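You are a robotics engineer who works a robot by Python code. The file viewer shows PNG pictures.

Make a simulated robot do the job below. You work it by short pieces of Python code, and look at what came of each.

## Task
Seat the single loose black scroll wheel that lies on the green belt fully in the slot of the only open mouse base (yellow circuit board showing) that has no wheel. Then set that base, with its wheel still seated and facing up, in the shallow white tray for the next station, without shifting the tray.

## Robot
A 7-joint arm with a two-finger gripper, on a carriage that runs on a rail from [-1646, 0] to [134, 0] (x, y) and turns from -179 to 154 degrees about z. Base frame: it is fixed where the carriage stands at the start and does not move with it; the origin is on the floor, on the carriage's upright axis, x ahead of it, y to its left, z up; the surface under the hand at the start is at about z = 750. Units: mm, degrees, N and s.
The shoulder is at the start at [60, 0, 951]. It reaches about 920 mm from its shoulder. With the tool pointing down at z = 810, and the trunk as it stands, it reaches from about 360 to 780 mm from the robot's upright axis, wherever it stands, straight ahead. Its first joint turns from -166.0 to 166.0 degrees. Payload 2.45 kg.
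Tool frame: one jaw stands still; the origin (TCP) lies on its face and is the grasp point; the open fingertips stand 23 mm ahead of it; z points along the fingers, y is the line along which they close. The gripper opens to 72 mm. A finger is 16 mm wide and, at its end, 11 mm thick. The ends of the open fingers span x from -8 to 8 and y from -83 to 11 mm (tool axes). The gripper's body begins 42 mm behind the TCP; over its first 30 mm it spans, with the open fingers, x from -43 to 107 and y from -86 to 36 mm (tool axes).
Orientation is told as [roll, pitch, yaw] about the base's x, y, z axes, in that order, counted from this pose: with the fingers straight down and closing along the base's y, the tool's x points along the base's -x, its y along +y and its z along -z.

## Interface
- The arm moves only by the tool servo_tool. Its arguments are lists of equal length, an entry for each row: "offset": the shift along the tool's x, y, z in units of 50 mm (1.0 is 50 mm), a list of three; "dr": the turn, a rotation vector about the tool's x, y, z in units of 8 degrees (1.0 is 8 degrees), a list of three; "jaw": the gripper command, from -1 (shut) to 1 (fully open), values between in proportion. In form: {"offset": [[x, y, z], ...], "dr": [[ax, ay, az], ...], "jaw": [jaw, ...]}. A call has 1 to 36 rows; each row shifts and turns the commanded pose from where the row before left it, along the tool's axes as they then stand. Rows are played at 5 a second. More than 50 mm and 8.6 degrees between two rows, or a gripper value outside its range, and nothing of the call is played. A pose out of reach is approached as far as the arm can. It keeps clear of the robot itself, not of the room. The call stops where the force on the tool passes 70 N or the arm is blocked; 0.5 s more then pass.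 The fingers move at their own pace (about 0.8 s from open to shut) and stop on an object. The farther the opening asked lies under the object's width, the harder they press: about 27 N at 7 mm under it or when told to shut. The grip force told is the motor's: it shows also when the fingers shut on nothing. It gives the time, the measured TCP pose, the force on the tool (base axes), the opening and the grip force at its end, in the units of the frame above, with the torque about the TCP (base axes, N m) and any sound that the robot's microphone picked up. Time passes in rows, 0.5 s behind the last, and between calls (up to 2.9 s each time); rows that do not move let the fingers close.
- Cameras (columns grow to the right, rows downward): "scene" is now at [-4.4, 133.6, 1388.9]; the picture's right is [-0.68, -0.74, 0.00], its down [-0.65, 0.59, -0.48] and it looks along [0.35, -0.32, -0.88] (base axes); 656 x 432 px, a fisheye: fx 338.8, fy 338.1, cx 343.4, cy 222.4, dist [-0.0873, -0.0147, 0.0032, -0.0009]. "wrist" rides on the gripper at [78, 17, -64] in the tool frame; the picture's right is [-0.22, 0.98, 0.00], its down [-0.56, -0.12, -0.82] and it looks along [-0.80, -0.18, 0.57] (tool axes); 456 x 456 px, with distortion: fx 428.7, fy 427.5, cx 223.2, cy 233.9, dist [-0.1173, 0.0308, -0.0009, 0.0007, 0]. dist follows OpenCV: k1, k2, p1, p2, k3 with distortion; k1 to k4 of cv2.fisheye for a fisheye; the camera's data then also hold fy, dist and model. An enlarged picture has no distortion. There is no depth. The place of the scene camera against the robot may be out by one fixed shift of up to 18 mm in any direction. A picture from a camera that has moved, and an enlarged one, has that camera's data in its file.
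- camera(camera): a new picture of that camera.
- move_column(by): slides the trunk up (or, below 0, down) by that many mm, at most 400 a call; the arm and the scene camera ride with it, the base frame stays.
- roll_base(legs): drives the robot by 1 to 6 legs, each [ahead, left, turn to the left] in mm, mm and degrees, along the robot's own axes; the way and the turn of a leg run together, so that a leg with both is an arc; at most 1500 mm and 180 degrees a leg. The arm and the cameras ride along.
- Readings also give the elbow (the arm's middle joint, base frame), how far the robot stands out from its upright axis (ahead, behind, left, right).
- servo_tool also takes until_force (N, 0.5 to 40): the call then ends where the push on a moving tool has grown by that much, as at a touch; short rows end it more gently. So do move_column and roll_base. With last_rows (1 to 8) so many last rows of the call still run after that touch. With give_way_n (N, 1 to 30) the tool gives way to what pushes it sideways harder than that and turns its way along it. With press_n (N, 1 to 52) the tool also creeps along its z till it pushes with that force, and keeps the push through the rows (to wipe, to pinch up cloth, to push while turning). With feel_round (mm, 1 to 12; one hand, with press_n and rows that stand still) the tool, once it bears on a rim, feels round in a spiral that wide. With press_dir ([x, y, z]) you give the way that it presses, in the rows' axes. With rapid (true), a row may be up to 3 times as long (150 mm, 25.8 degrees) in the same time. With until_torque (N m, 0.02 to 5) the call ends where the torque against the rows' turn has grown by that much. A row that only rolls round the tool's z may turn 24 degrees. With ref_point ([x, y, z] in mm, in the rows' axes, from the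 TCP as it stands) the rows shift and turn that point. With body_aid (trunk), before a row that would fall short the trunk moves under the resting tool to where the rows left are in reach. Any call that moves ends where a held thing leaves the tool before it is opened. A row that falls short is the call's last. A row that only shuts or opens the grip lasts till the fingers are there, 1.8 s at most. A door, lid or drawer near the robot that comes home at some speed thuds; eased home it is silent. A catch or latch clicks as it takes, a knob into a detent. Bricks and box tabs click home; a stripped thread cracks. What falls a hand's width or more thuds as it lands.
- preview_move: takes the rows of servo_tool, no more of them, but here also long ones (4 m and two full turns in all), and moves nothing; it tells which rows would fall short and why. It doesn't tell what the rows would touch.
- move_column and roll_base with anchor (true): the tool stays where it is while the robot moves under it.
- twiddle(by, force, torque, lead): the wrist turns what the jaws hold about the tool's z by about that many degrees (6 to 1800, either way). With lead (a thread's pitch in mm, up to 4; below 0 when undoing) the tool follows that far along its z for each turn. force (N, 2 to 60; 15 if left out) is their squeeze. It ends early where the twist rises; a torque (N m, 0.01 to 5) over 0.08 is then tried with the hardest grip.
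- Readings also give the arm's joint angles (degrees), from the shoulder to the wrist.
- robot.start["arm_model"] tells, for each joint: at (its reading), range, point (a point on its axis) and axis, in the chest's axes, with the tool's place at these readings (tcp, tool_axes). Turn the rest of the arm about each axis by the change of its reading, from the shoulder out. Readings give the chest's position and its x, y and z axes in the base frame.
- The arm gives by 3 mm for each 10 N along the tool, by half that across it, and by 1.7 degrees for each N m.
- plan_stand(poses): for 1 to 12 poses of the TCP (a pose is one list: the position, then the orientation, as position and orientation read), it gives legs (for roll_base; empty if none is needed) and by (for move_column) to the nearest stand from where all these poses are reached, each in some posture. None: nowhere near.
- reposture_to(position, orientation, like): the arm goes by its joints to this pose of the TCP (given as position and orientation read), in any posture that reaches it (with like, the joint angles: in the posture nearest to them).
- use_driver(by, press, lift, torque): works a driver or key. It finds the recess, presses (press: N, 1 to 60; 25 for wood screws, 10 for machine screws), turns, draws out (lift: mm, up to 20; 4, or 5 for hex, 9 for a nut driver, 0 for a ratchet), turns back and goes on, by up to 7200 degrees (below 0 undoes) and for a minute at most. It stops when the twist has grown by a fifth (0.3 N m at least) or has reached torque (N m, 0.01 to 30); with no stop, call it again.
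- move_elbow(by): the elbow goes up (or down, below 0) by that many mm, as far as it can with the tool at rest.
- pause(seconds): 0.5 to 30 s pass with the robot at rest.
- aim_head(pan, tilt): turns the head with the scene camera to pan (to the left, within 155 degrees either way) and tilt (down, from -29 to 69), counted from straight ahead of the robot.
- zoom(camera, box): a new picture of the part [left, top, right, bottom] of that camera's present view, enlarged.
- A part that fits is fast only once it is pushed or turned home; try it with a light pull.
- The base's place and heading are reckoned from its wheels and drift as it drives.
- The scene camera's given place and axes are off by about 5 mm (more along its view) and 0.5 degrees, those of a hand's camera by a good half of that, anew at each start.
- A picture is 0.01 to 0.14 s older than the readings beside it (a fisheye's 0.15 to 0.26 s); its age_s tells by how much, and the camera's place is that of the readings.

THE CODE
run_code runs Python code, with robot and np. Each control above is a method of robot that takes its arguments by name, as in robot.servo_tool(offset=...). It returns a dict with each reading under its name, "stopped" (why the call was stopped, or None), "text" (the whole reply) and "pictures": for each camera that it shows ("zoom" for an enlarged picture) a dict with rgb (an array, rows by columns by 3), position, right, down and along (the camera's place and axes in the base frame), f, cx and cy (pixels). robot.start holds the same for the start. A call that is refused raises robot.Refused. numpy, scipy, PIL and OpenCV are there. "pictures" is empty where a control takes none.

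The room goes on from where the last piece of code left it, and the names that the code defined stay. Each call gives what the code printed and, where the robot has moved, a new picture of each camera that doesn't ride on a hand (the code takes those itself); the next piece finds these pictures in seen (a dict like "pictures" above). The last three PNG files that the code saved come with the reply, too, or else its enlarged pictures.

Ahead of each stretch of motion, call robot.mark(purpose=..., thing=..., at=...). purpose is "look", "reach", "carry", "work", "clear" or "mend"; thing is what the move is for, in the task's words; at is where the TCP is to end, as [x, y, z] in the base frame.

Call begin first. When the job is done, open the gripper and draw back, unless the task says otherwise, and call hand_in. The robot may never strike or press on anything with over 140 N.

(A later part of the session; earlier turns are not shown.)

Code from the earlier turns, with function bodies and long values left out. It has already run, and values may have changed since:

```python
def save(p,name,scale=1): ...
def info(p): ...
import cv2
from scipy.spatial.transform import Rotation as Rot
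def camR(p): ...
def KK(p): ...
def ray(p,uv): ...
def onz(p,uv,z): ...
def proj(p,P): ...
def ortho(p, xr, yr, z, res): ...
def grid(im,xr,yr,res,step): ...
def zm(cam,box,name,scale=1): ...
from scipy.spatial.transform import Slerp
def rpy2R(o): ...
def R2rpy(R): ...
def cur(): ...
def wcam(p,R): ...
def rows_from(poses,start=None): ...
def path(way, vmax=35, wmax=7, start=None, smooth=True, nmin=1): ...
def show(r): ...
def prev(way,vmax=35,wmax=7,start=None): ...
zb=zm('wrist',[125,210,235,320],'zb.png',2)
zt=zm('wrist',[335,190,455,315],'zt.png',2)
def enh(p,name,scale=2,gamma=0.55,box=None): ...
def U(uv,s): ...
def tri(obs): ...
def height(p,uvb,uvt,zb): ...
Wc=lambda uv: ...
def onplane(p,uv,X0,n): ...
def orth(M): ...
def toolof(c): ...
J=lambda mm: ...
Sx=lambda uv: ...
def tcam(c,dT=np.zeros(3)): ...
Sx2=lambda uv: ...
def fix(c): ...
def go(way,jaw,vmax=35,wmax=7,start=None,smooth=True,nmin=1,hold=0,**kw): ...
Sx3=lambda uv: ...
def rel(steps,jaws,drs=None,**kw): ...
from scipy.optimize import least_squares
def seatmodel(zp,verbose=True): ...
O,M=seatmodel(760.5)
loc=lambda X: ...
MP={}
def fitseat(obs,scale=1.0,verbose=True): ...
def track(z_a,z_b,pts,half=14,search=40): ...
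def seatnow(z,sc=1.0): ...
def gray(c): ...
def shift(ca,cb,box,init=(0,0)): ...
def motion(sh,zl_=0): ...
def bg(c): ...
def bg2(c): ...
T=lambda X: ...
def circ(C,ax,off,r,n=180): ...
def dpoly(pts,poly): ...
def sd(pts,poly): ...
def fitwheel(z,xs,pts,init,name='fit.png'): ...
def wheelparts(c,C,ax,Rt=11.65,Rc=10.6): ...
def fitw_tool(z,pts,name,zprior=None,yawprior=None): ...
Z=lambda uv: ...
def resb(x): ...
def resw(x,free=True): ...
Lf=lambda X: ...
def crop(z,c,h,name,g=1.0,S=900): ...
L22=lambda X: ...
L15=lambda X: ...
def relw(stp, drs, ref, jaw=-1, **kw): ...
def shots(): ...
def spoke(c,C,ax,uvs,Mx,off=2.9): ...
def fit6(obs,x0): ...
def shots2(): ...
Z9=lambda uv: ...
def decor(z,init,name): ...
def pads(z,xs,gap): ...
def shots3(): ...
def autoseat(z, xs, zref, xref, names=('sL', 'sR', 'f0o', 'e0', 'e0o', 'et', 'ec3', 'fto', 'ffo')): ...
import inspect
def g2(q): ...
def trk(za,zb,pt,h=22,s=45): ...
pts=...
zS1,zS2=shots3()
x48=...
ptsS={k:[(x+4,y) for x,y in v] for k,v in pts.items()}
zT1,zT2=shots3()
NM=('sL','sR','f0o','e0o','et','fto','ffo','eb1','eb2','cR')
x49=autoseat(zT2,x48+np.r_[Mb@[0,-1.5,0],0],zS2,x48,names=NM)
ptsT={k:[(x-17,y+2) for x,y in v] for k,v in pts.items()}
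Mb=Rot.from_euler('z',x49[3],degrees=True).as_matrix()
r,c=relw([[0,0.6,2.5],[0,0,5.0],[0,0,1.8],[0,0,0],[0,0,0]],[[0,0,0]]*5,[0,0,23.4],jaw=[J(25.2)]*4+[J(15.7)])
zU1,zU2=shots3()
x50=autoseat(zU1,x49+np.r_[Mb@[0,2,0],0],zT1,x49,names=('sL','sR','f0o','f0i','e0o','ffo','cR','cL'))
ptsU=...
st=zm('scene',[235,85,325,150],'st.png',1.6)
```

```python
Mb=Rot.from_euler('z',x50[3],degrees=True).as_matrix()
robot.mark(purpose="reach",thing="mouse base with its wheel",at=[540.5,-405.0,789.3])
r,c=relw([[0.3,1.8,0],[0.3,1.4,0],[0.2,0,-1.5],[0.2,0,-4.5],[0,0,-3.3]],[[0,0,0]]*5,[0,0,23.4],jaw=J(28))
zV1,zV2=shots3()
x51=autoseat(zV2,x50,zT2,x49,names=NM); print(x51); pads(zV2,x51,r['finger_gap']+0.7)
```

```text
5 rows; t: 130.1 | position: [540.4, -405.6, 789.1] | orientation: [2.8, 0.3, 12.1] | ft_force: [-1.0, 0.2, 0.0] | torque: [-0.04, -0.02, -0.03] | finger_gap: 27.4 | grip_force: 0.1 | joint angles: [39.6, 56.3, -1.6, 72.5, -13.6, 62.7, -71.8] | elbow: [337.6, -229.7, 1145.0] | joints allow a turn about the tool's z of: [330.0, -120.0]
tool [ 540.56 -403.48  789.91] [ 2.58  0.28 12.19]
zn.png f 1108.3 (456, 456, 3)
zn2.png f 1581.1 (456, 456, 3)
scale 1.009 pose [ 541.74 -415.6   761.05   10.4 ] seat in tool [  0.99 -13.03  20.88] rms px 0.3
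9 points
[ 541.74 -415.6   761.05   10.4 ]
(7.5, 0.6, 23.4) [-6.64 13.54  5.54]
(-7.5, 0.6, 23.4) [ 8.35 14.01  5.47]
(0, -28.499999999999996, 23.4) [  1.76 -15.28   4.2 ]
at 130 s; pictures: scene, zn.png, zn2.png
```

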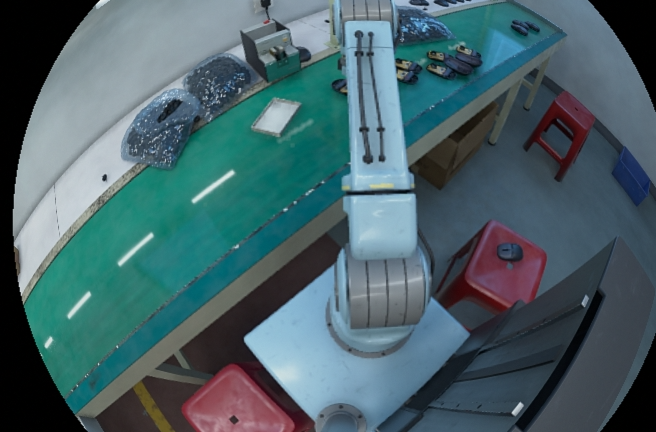

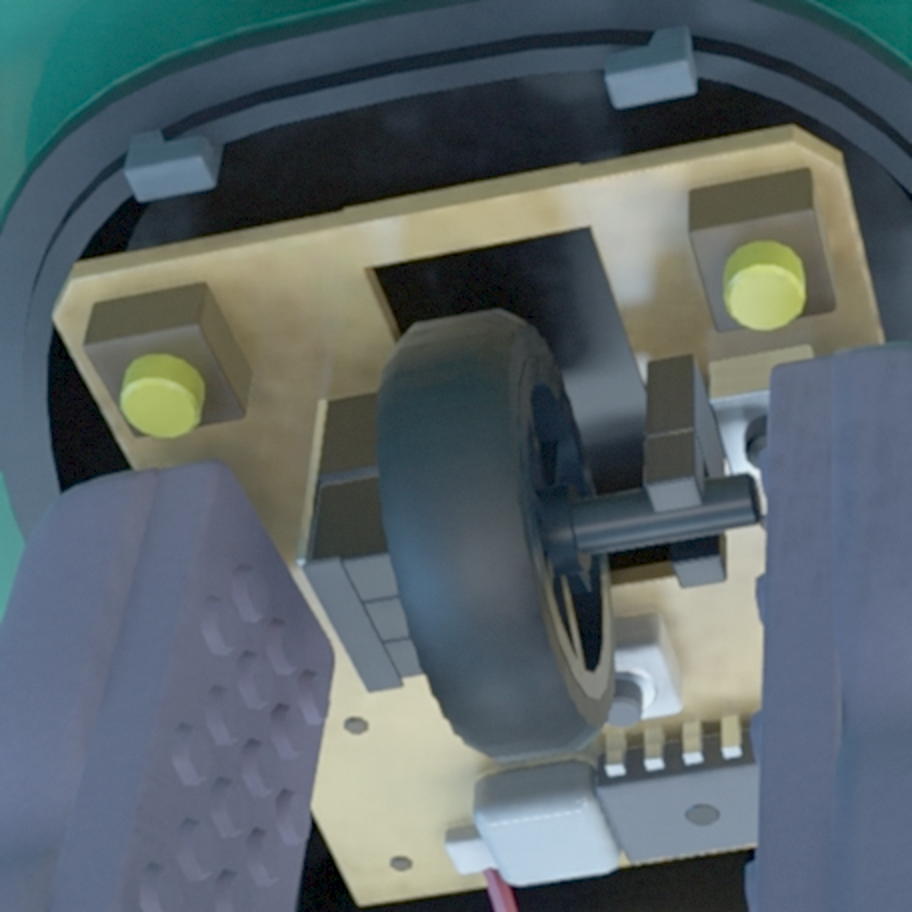

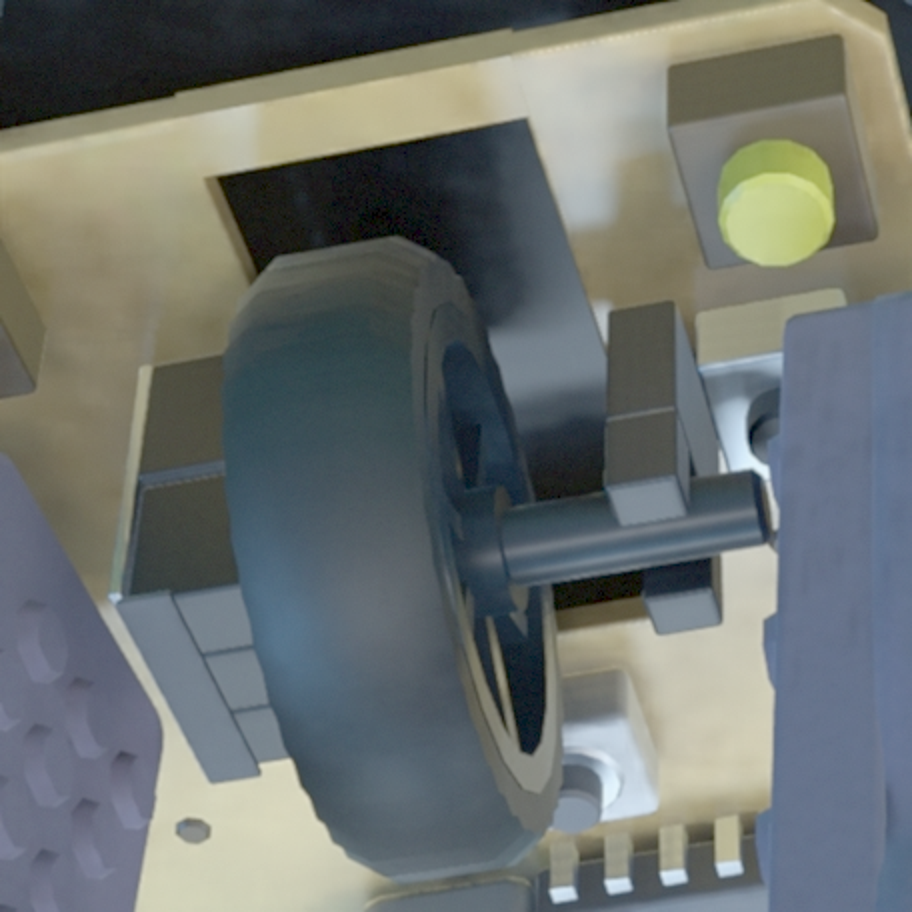

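```python
def base6(z,zref,Tref,Tguess=None,names=('sL','sR','f0o','f0i','e0o','et','fto','ffo','eb1','eb2','cR','cL','hole3')):
    # pose of the mouse base in the tool frame (origin, rotation), tracked from a reference picture
    def pr(q,T,X):
        p,R=toolof(q); return (proj(fix(q),p+R@(T[0]+T[1]@X*1.009))[0]+0.5)*2-0.5
    T=Tguess or Tref
    ga=cv2.copyMakeBorder(g2(zref),200,200,200,200,cv2.BORDER_REPLICATE); gb=cv2.copyMakeBorder(g2(z),200,200,200,200,cv2.BORDER_REPLICATE)
    for it in range(2):
        d={}
        for n in names:
            ua=pr(zref,Tref,MP[n]); ub=pr(z,T,MP[n])
            if min(ub.min(),ua.min())<5 or max(ub.max(),ua.max())>905: continue
            a0=np.round(ua).astype(int)+200; b0=np.round(ub).astype(int)+200; h=16; s=50 if it==0 else 8
            m=cv2.matchTemplate(gb[b0[1]-h-s:b0[1]+h+s+1,b0[0]-h-s:b0[0]+h+s+1],ga[a0[1]-h:a0[1]+h+1,a0[0]-h:a0[0]+h+1],cv2.TM_CCOEFF_NORMED)
            _,mx,_,l=cv2.minMaxLoc(m); d[n]=b0-200+np.array(l)-s+(ua-(a0-200))
        T0=T
        mk=lambda x:(T0[0]+x[:3],T0[1]@Rot.from_rotvec(x[3:]/50).as_matrix())
        s=least_squares(lambda x:np.concatenate([pr(z,mk(x),MP[n])-d[n] for n in d]),np.zeros(6),loss='cauchy',f_scale=6 if it==0 else 1.5)
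        T=mk(s.x)
    p,R=toolof(z); print('base in tool',T[0],'world',p+R@T[0],'rpy',Rot.from_matrix(R@T[1]).as_euler('xyz',degrees=True),'med px',np.median(abs(s.fun)).round(2),len(d))
    return T
def Tof(z,xs):
    p,R=toolof(z); return (R.T@(xs[:3]-p), R.T@Rot.from_euler('z',xs[3],degrees=True).as_matrix())
TS=Tof(zS1,x48); print(TS[0])
Mt=Rot.from_euler('z',-63.6,degrees=True).as_matrix()
Ot=np.array([618,-190,762.0])-Mt@np.array([26,-0.5,0])
Rt=Mt@TS[1].T; pt=Ot-Rt@TS[0]; print('place',pt,R2rpy(Rt))
p0,R0=toolof(zV1)
prev([(p0+[0,0,45],R0),(pt+[0,0,45],Rt),(pt,Rt)],start=(p0,R0))
r,c=rel([[0,0,0]],J(13.5))
robot.mark(purpose="carry",thing="mouse base with its wheel, to the white tray",at=pt.round(1).tolist())
r,c=relw([[0,0,2],[0,0,5],[0,0,6],[0,0,3]],[[0,0,0]]*4,[0,0,23.4],jaw=J(13.5))
zW1,zW2=shots3()
TW=base6(zW1,zS1,TS); save(c,'w.png',2)
```

```text
[  0.76 -10.98  28.67]
place [ 615.89 -162.9   791.14] [  2.64   0.34 -62.79]
16 every row is in reach
1 rows; t: 135.3 | position: [540.4, -405.6, 789.1] | orientation: [2.8, 0.3, 12.1] | ft_force: [0.2, 0.4, -0.7] | mean force: [-0.06, -0.19, -0.21] | torque: [0.02, -0.02, -0.02] | finger_gap: 21.1 | grip_force: 20.5 | joint angles: [39.6, 56.3, -1.6, 72.5, -13.5, 62.7, -71.8] | elbow: [337.6, -229.7, 1145.0] | joints allow a turn about the tool's z of: [330.0, -120.0]
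tool [ 540.56 -403.42  789.81] [-0.01  0.   -0.02]
4 rows; t: 137.6 | position: [539.7, -403.8, 805.8] | orientation: [2.8, 0.3, 12.1] | ft_force: [0.9, -0.3, -0.1] | torque: [-0.04, 0.01, -0.01] | finger_gap: 21.1 | grip_force: 19.9 | joint angles: [39.6, 55.0, -1.7, 72.3, -14.2, 64.5, -72.3] | elbow: [334.1, -227.6, 1153.6] | joints allow a turn about the tool's z of: [330.0, -120.0]
tool [ 539.65 -404.07  803.98] [-0.04  0.09  0.04]
zn.png f 1108.3 (456, 456, 3)
zn2.png f 1581.1 (456, 456, 3)
base in tool [  1.11 -10.97  28.37] world [ 540.31 -413.81  775.05] rpy [0.26 0.15 9.67] med px 0.24 13
at 140 s; pictures: scene, zn.png, zn2.png, w.png
```

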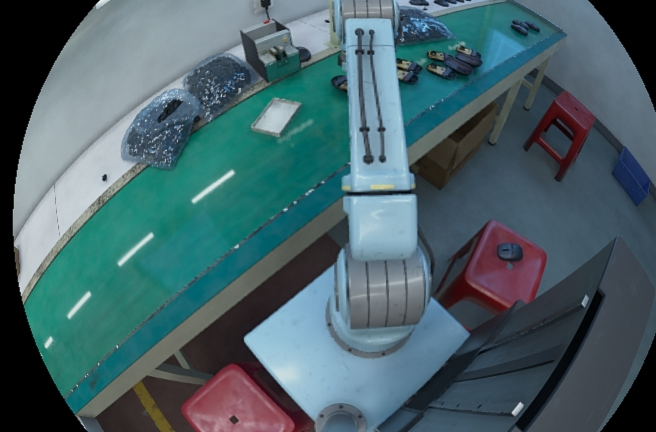

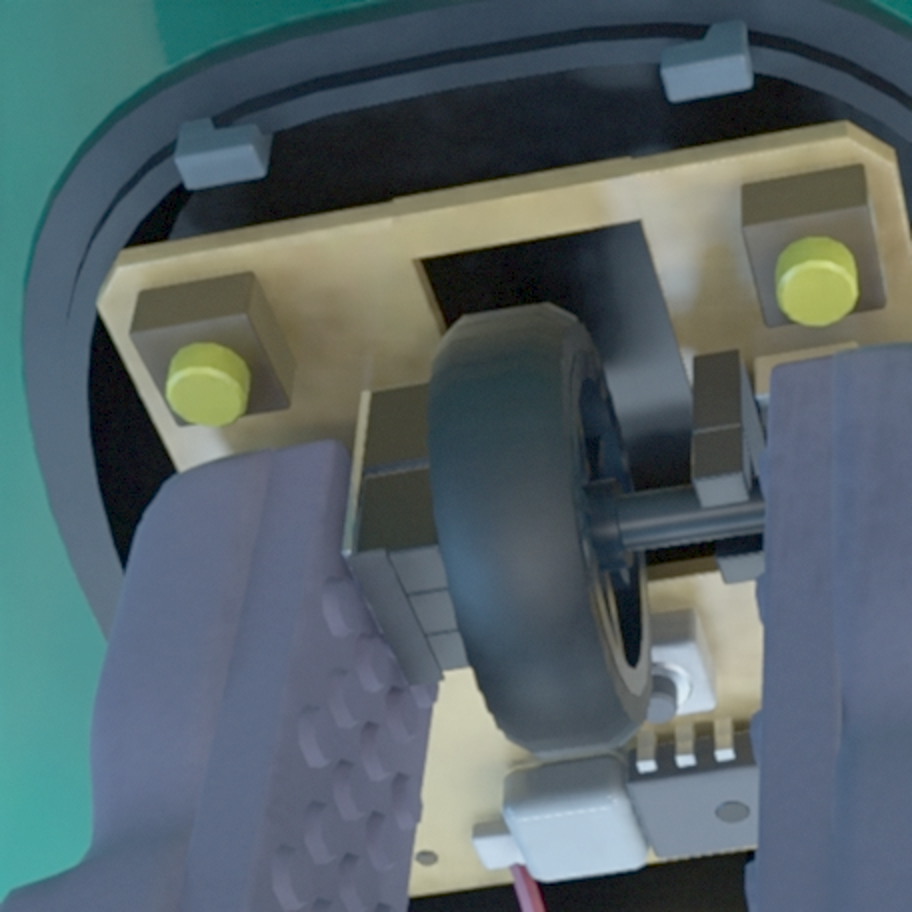

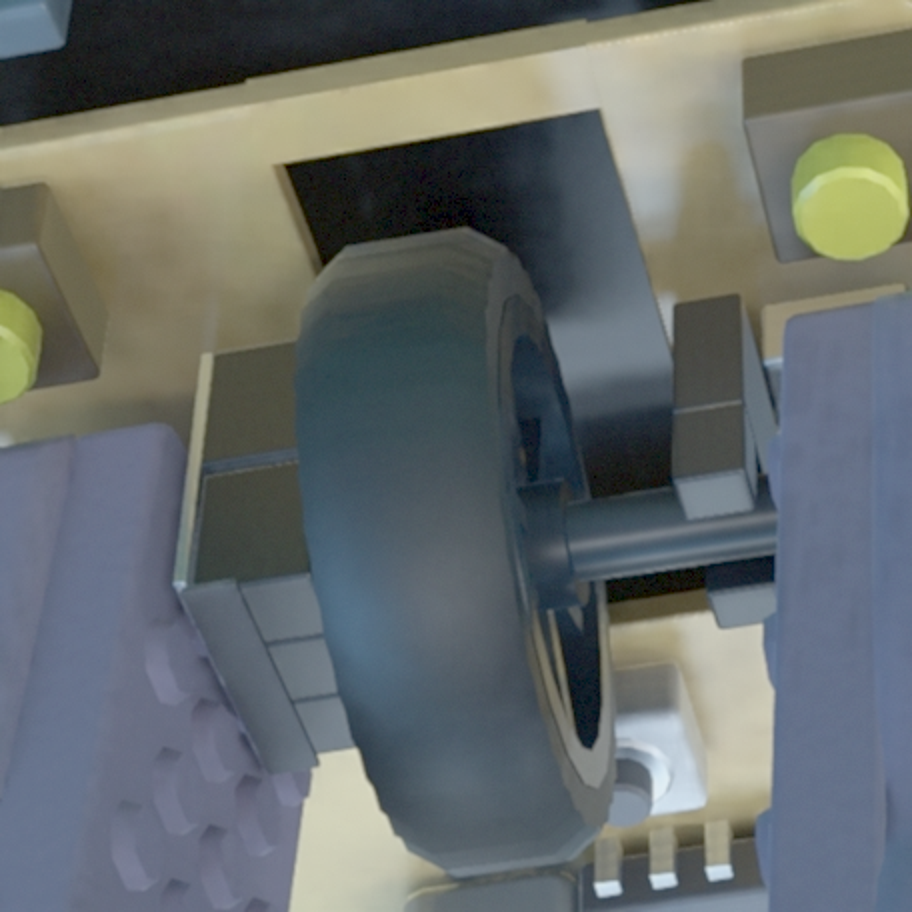

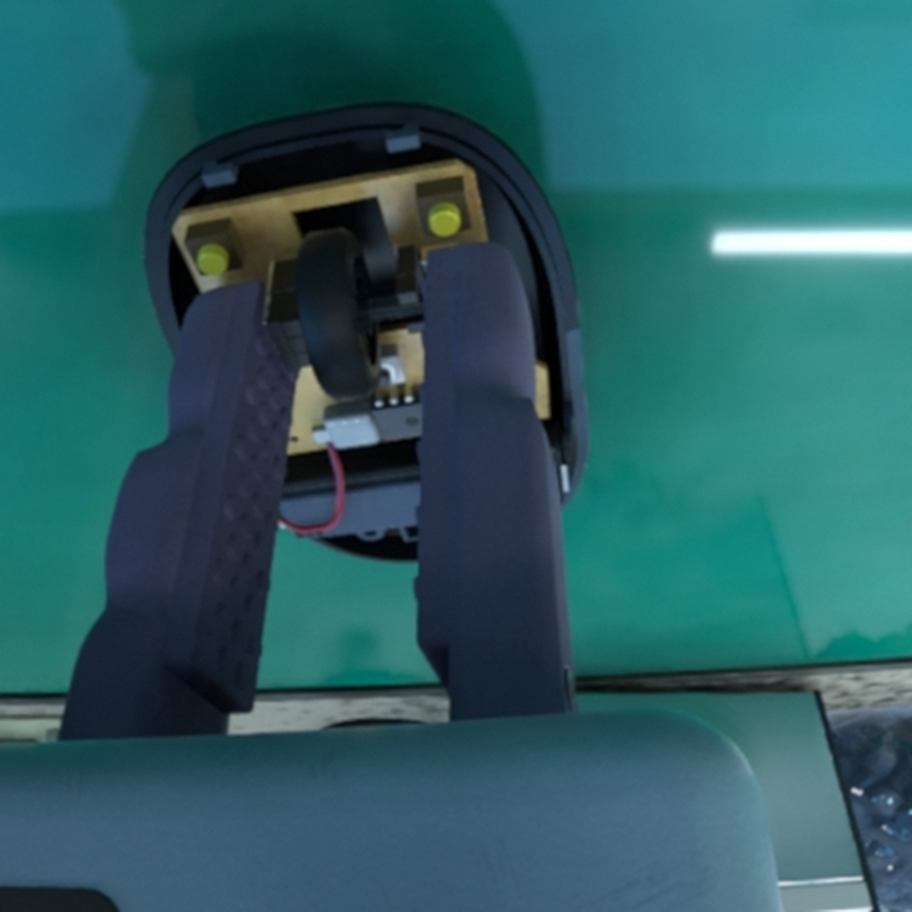

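```python
R0=np.diag([-1.,1,-1]); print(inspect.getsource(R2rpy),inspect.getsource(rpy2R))
pc,Rc_=toolof(zW1); print(R2rpy(Rc_))
Rt=Mt@TW[1].T; pt=Ot-Rt@TW[0]; print('place',pt,R2rpy(Rt))
sl_=Slerp([0,1],Rot.from_matrix([Rc_,Rt]))
way=[]
for f,zv in [(0.06,822),(0.25,838),(0.5,842),(0.75,838),(0.94,826),(1,816)]:
    q=pc+(pt-pc)*f; q[2]=zv; way.append((q,sl_(f).as_matrix()))
r,c=go(way,J(13.5),vmax=26,wmax=7)
wX=c; enh(c,'w.png',2,0.7)
zX1=zm('wrist',[70,60,240,230],'zn.png',2); enh(zX1,'zn.png',2,0.55)
TX=base6(zX1,zS1,TS,TW)
sx=zm('scene',[235,80,325,150],'st.png',1.6)
```

```text
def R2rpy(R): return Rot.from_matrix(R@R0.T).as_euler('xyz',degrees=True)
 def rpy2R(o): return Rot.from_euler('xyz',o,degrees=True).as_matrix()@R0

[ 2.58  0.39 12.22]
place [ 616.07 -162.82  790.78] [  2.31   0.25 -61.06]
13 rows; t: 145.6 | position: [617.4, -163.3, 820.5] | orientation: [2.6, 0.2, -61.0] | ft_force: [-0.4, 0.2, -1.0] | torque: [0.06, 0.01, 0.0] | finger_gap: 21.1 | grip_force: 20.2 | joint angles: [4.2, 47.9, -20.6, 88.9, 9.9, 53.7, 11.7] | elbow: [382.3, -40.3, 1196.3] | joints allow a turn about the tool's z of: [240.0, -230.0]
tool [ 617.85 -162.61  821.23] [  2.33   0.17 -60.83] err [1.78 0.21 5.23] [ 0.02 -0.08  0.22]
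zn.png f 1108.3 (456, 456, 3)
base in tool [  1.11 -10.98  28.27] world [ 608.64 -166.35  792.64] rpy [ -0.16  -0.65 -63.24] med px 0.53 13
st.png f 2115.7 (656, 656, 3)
at 148 s; pictures: scene, w.png, zn.png, st.png
```

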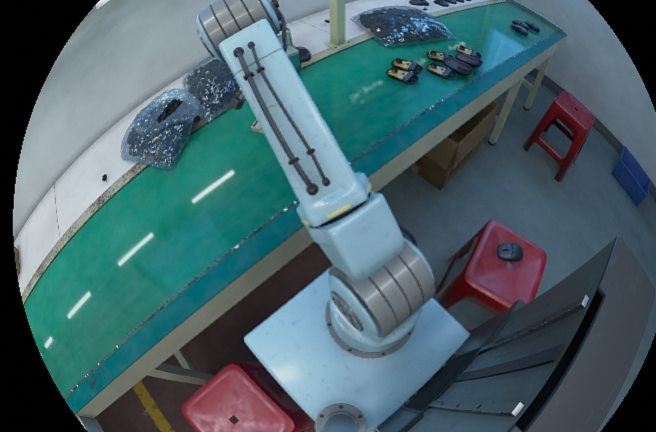

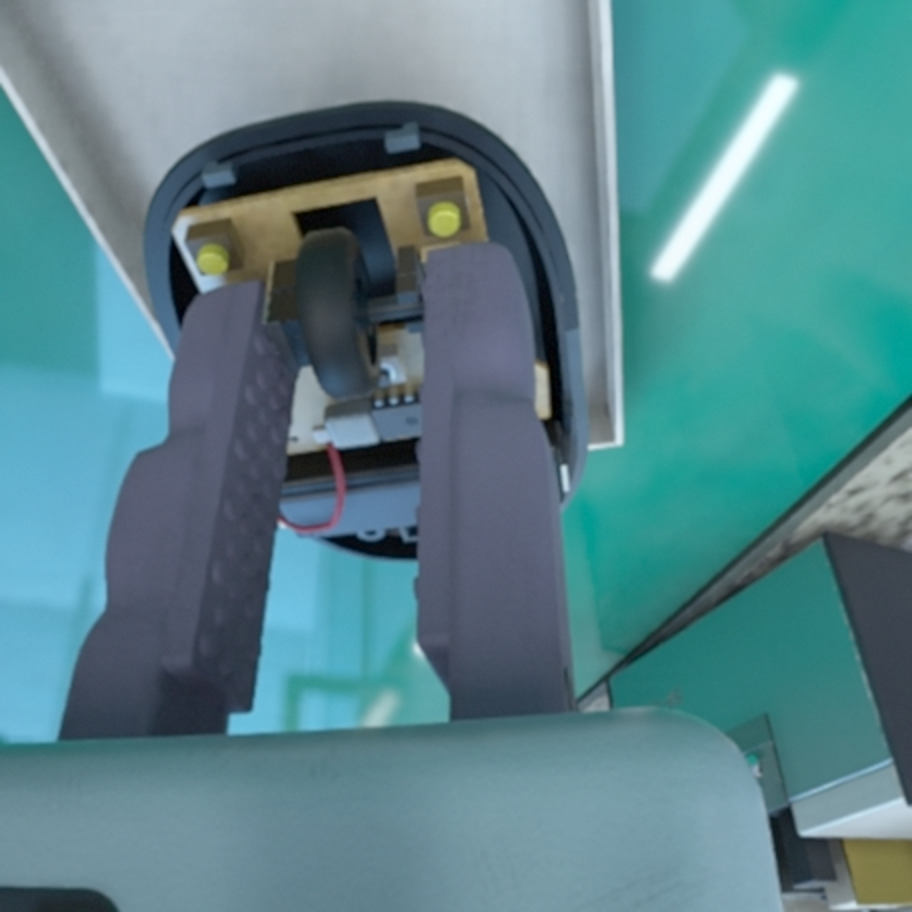

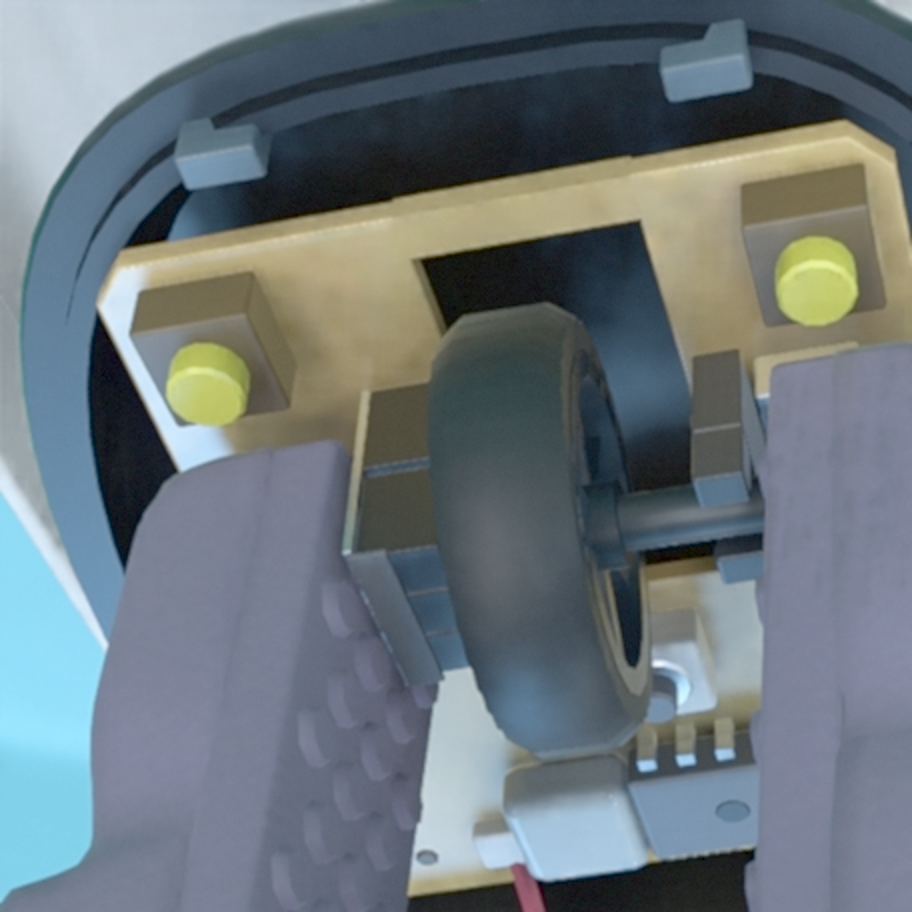

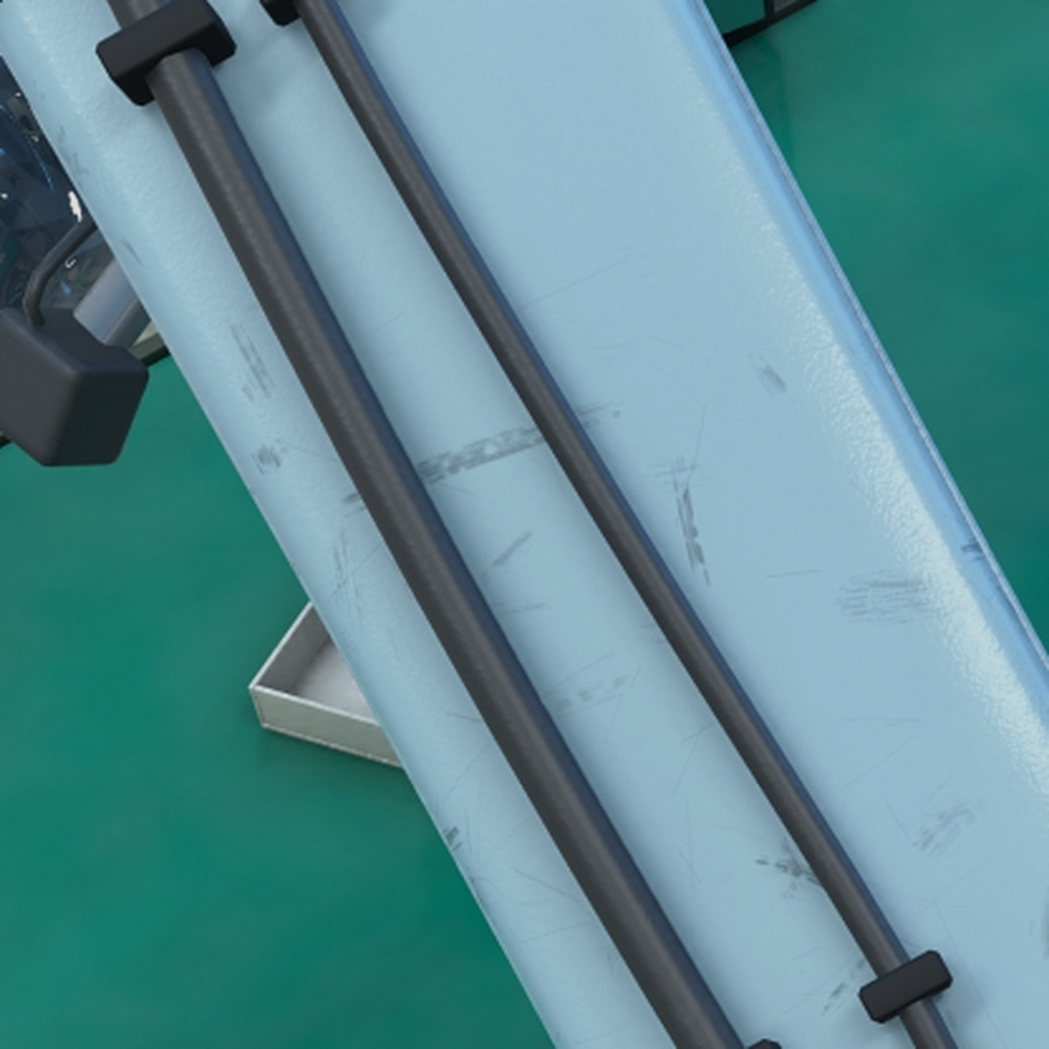

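```python
cX=fix(wX); pX,RX=toolof(wX); OX=pX+RX@TW[0]; MX=RX@TW[1]
L=lambda X:((np.array(X)-OX)@MX).round(1)
for n,uv in {'right top':(610,0),'right mid':(617,220),'far right corner':(624,444),'far edge':(590,448),'left a':(0,84),'left b':(90,228),'left c':(168,352)}.items():
    X=np.array(onz(cX,U(uv,2),763.5)).reshape(-1); print(n,X.round(1),L(X))
for n,uv in {'front':(330,108),'front2':(400,100),'left':(144,250),'right':(580,330),'right2':(588,440),'rear':(400,560)}.items():
    X=np.array(onz(cX,U(uv,2),OX[2]-2)).reshape(-1); print(n,L(X))
```

```text
right top [ 637.3 -131.4  763.5] [-18.5  41.3 -28.9]
right mid [ 655.3 -167.5  763.5] [ 21.8  41.2 -29. ]
far right corner [ 686.2 -228.   763.5] [ 89.8  41.6 -29.1]
far edge [ 678.7 -231.4  763.5] [ 89.5  33.4 -29.1]
left a [ 552.1 -166.5  763.5] [-25.2 -50.7 -28.9]
left b [ 565.2 -192.   763.5] [  3.4 -50.4 -28.9]
left c [ 579.9 -221.3  763.5] [ 36.2 -50.3 -29. ]
front [-24.9   3.   -2. ]
front2 [-24.2  11.6  -2. ]
left [ -9.4 -28.7  -2. ]
right [20.4 30.9 -2. ]
right2 [49.8 30.9 -2.1]
rear [ 85.1 -12.7  -2.1]
at 148 s; pictures: none, as the robot has not moved
```

```python
enh(zb,'a1.png',2,0.6); enh(zt,'a2.png',2,0.8)
zc=zm('wrist',[270,170,346,246],'a3.png',2)
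print(O)
```

```text
a3.png f 2529.9 (456, 456, 3)
[ 538.04 -396.97  760.5 ]
at 150 s; pictures: a1.png, a2.png, a3.png
```

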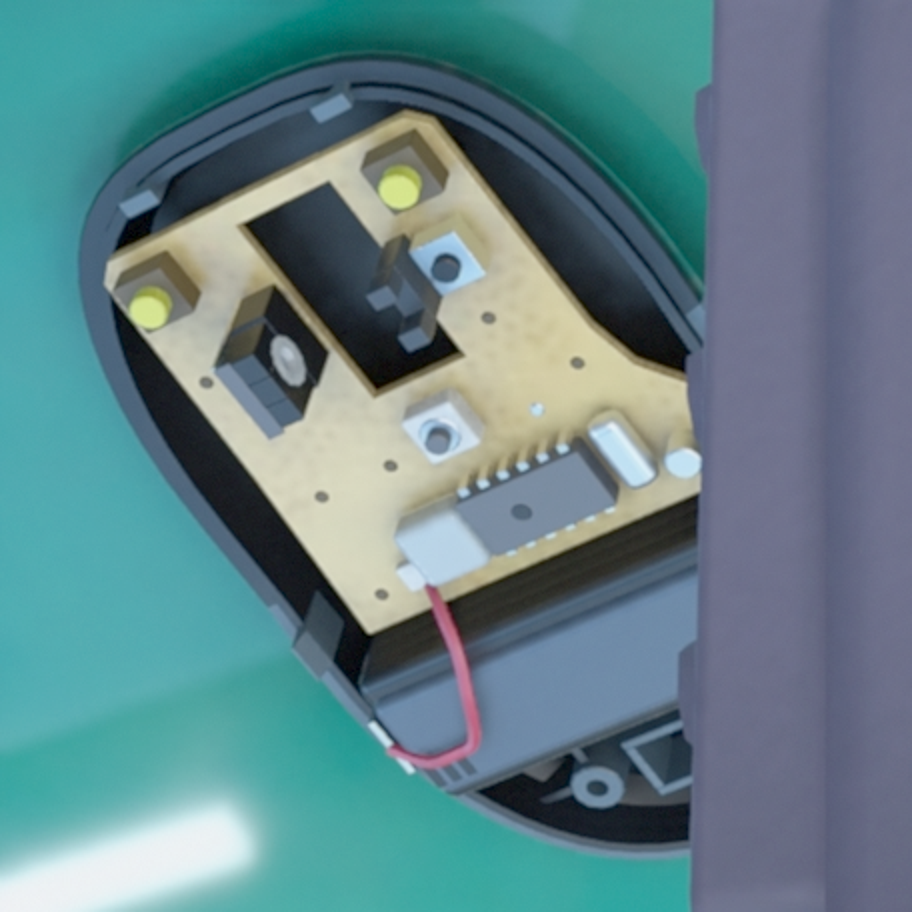

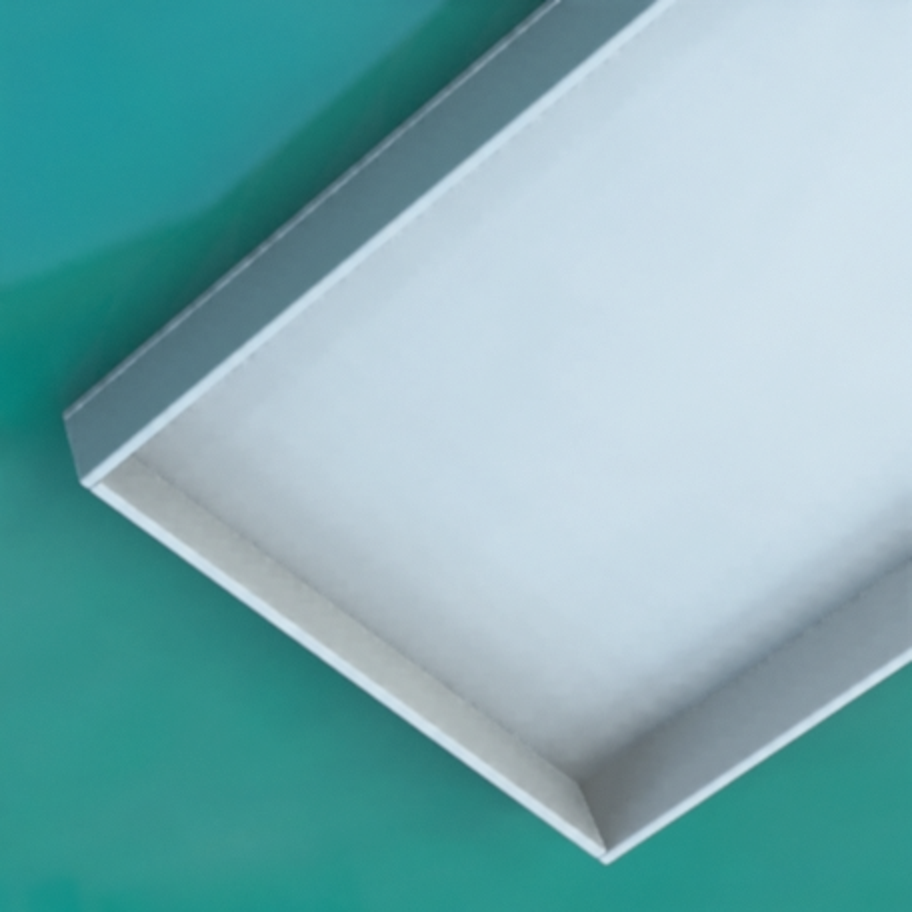

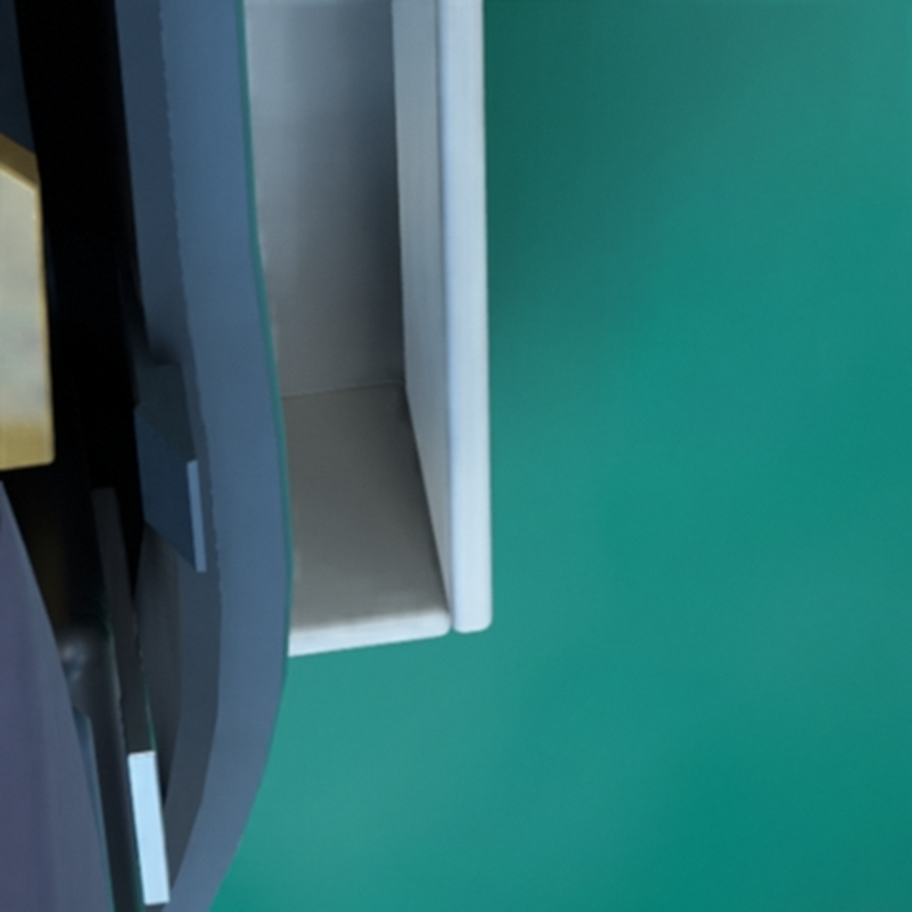

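```python
X,e=tri([(fix(zt),U((606,864),2)),(fix(zc),U((492,630),2))]); print('corner',X,e,L(X))
for zr in (762,763.5,765,766.5):
    a=onz(fix(zt),U((606,864),2),zr); b=onz(fix(zt),U((81,484),2),zr)
    print(zr,'width from far view',np.linalg.norm(a-b).round(1),'from here',L(onz(cX,U((617,220),2),zr))[1]-L(onz(cX,U((90,228),2),zr))[1],'far corner',L(onz(fix(zc),U((492,630),2),zr)))
# base pose in zb
xb,_=fitseat([(zb,{'sL':(240,227),'sR':(331,182),'holeL':(206,382),'holeR':(488,318),'holeR2':(577,362),'hole3':(321,496),'et':(216,366),'e0':(273,286)})],1.009)
Mx=Rot.from_euler('z',xb[3],degrees=True).as_matrix()
for dz in (-2,0,2):
    print(dz,[((onz(fix(zb),U(uv,2),xb[2]+dz)-xb[:3])@Mx).round(1)[:2].tolist() for uv in [(688,855),(640,859),(580,850),(520,830)]],[L(onz(cX,U(uv,2),OX[2]+dz))[:2].tolist() for uv in [(415,560),(380,558),(340,548)]])
print('floor',[ (zf_,L(onz(fix(zc),U((405,381),2),zf_))) for zf_ in (750,751,752,753)])
```

```text
corner [ 684.63 -225.96  765.76] [0.07, 0.07] [ 87.3  41.1 -26.8]
762 width from far view 91.2 from here 92.69999999999999 far corner [ 92.4  41.7 -30.6]
763.5 width from far view 90.7 from here 91.6 far corner [ 90.3  41.4 -29.1]
765 width from far view 90.3 from here 90.4 far corner [ 88.2  41.2 -27.6]
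766.5 width from far view 89.8 from here 89.30000000000001 far corner [ 86.2  41.  -26.1]
scale 1.009 pose [ 540.68 -400.29  756.54    4.1 ] seat in tool [-204.33  -93.13  130.2 ] rms px 0.84
-2 [[85.4, -12.1], [83.4, -17.5], [79.1, -23.1], [73.3, -27.7]] [[85.9, -9.5], [83.1, -16.9], [76.7, -24.3]]
0 [[83.8, -10.9], [81.9, -16.3], [77.6, -21.8], [71.8, -26.4]] [[82.4, -8.8], [79.7, -16.0], [73.5, -23.3]]
2 [[82.3, -9.7], [80.4, -15.0], [76.1, -20.5], [70.3, -25.1]] [[79.0, -8.1], [76.3, -15.2], [70.2, -22.3]]
floor [(750, array([ 90.3,  39.9, -42.6])), (751, array([ 89.1,  39.8, -41.6])), (752, array([ 87.8,  39.7, -40.6])), (753, array([ 86.6,  39.6, -39.6]))]
at 150 s; pictures: none, as the robot has not moved
```

```python
Cn=np.array([onz(st,U(uv,1.6),765.5) for uv in [(482,320),(790,403),(568,747),(243,655)]]); print(Cn.round(1))
d=[np.linalg.norm(Cn[i]-Cn[(i+1)%4]) for i in range(4)]; print(np.round(d,1))
Lt=(d[1]+d[3])/(d[0]+d[2])*90.1; print('length',Lt)
print([L(onz(cX,U(uv,2),OX[2]+dz))[:2].tolist() for dz in (-2,-4,-6) for uv in [(300,113),(330,107)]])
```

```text
[[ 689.4 -229.2  765.5]
 [ 609.  -269.8  765.5]
 [ 551.4 -153.3  765.5]
 [ 631.  -112.2  765.5]]
[ 90.  129.9  89.6 130.8]
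length 130.77607781332162
[[-25.0, -0.7], [-25.0, 3.1], [-23.9, -1.2], [-23.9, 2.7], [-22.8, -1.7], [-22.8, 2.2]]
at 150 s; pictures: none, as the robot has not moved
```

```python
Mb=Rot.from_euler('z',-63.4,degrees=True).as_matrix()
tgt=pX+Mb@np.array([-8.6,-4.0,-29.6])
robot.mark(purpose="carry",thing="mouse base with its wheel, into the white tray",at=tgt.round(1).tolist())
r,c=relw([[-3.0,-1.4,-1.2],[-3.4,-1.6,-2.8],[-2.2,-1.0,-4],[0,0,-5],[0,0,-5],[0,0,-4.5],[0,0,-3]],[[0,0,0]]*7,[0,0,23.4],jaw=J(13.5),until_force=3)
wY=c; enh(c,'w.png',2,0.7)
cY=fix(wY); pY,RY=toolof(wY); OY=pY+RY@TW[0]; print(OY)
```

```text
7 rows; t: 152.8 | position: [608.3, -156.5, 794.7] | orientation: [2.5, 0.3, -61.0] | ft_force: [0.7, 0.0, -1.7] | torque: [0.0, -0.01, 0.01] | finger_gap: 21.1 | grip_force: 19.8 | joint angles: [4.2, 49.1, -19.5, 91.7, 12.4, 48.9, 12.0] | elbow: [386.0, -39.5, 1186.7] | joints allow a turn about the tool's z of: [240.0, -230.0]
tool [ 609.64 -156.14  794.7 ] [  2.34   0.26 -60.88]
[ 600.47 -159.82  765.91]
at 154 s; pictures: scene, w.png
```

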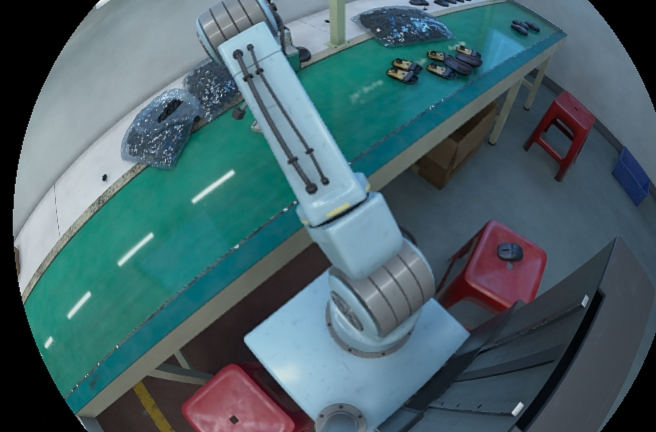

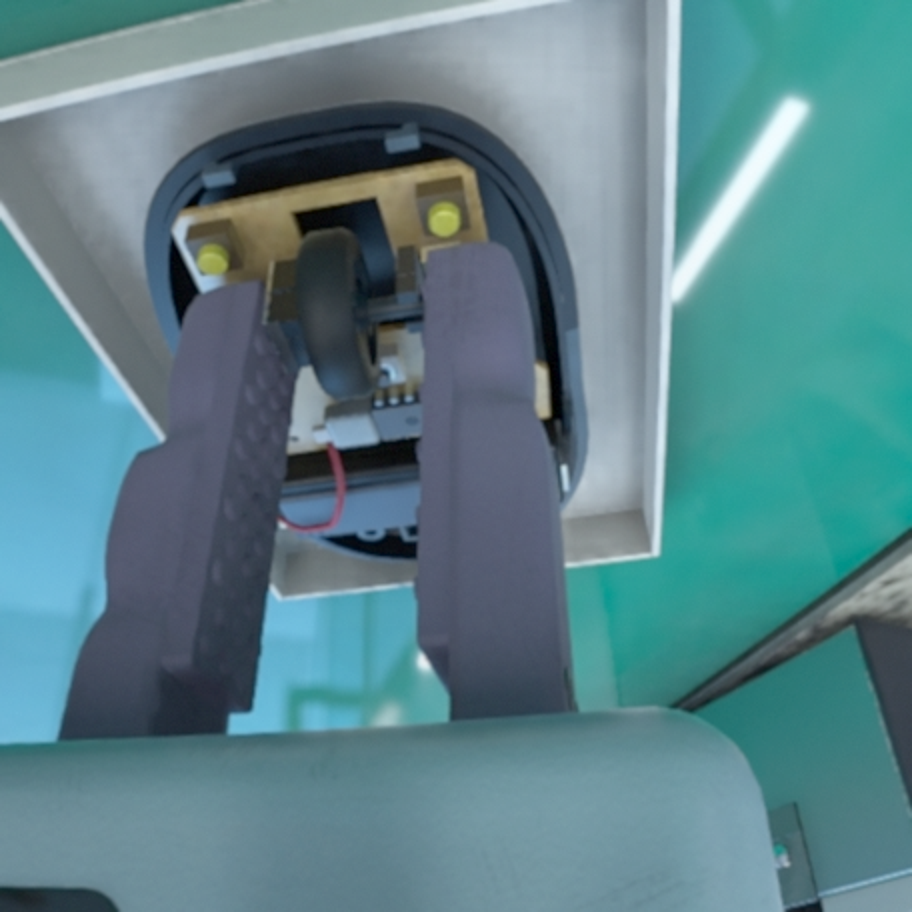

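```python
r,c=relw([[0,0,-1.5],[0,0,-1.0]]+[[0,0,-0.7]]*6,[[0,0,0]]*8,[0,0,23.4],jaw=J(13.5),until_force=2.5)
print(r['stopped'])
wZ=c; enh(c,'w.png',2,0.7)
zZ1,zZ2=shots3(); TZ=base6(zZ1,zX1,TW)
```

```text
8 rows; t: 157.9 | position: [609.0, -157.4, 790.6] | orientation: [2.6, 0.2, -60.9] | ft_force: [0.1, 0.4, 0.8] | torque: [0.01, 0.0, 0.0] | finger_gap: 21.1 | grip_force: 20.2 | joint angles: [4.3, 49.5, -19.3, 91.7, 12.7, 48.4, 12.0] | elbow: [390.8, -39.6, 1186.0] | joints allow a turn about the tool's z of: [240.0, -230.0] | stopped in row 6: the force on the tool changed by as much as was asked; the commanded pose now lies on the row's line, as far along as the tool got
tool [ 609.72 -156.05  791.95] [  2.4    0.22 -60.89]
stopped in row 6: the force on the tool changed by as much as was asked; the commanded pose now lies on the row's line, as far along as the tool got
zn.png f 1108.3 (456, 456, 3)
zn2.png f 1581.1 (456, 456, 3)
base in tool [  1.11 -10.97  28.38] world [ 600.59 -159.74  763.13] rpy [  0.12   0.13 -63.44] med px 0.06 13
at 160 s; pictures: scene, w.png, zn.png, zn2.png
```

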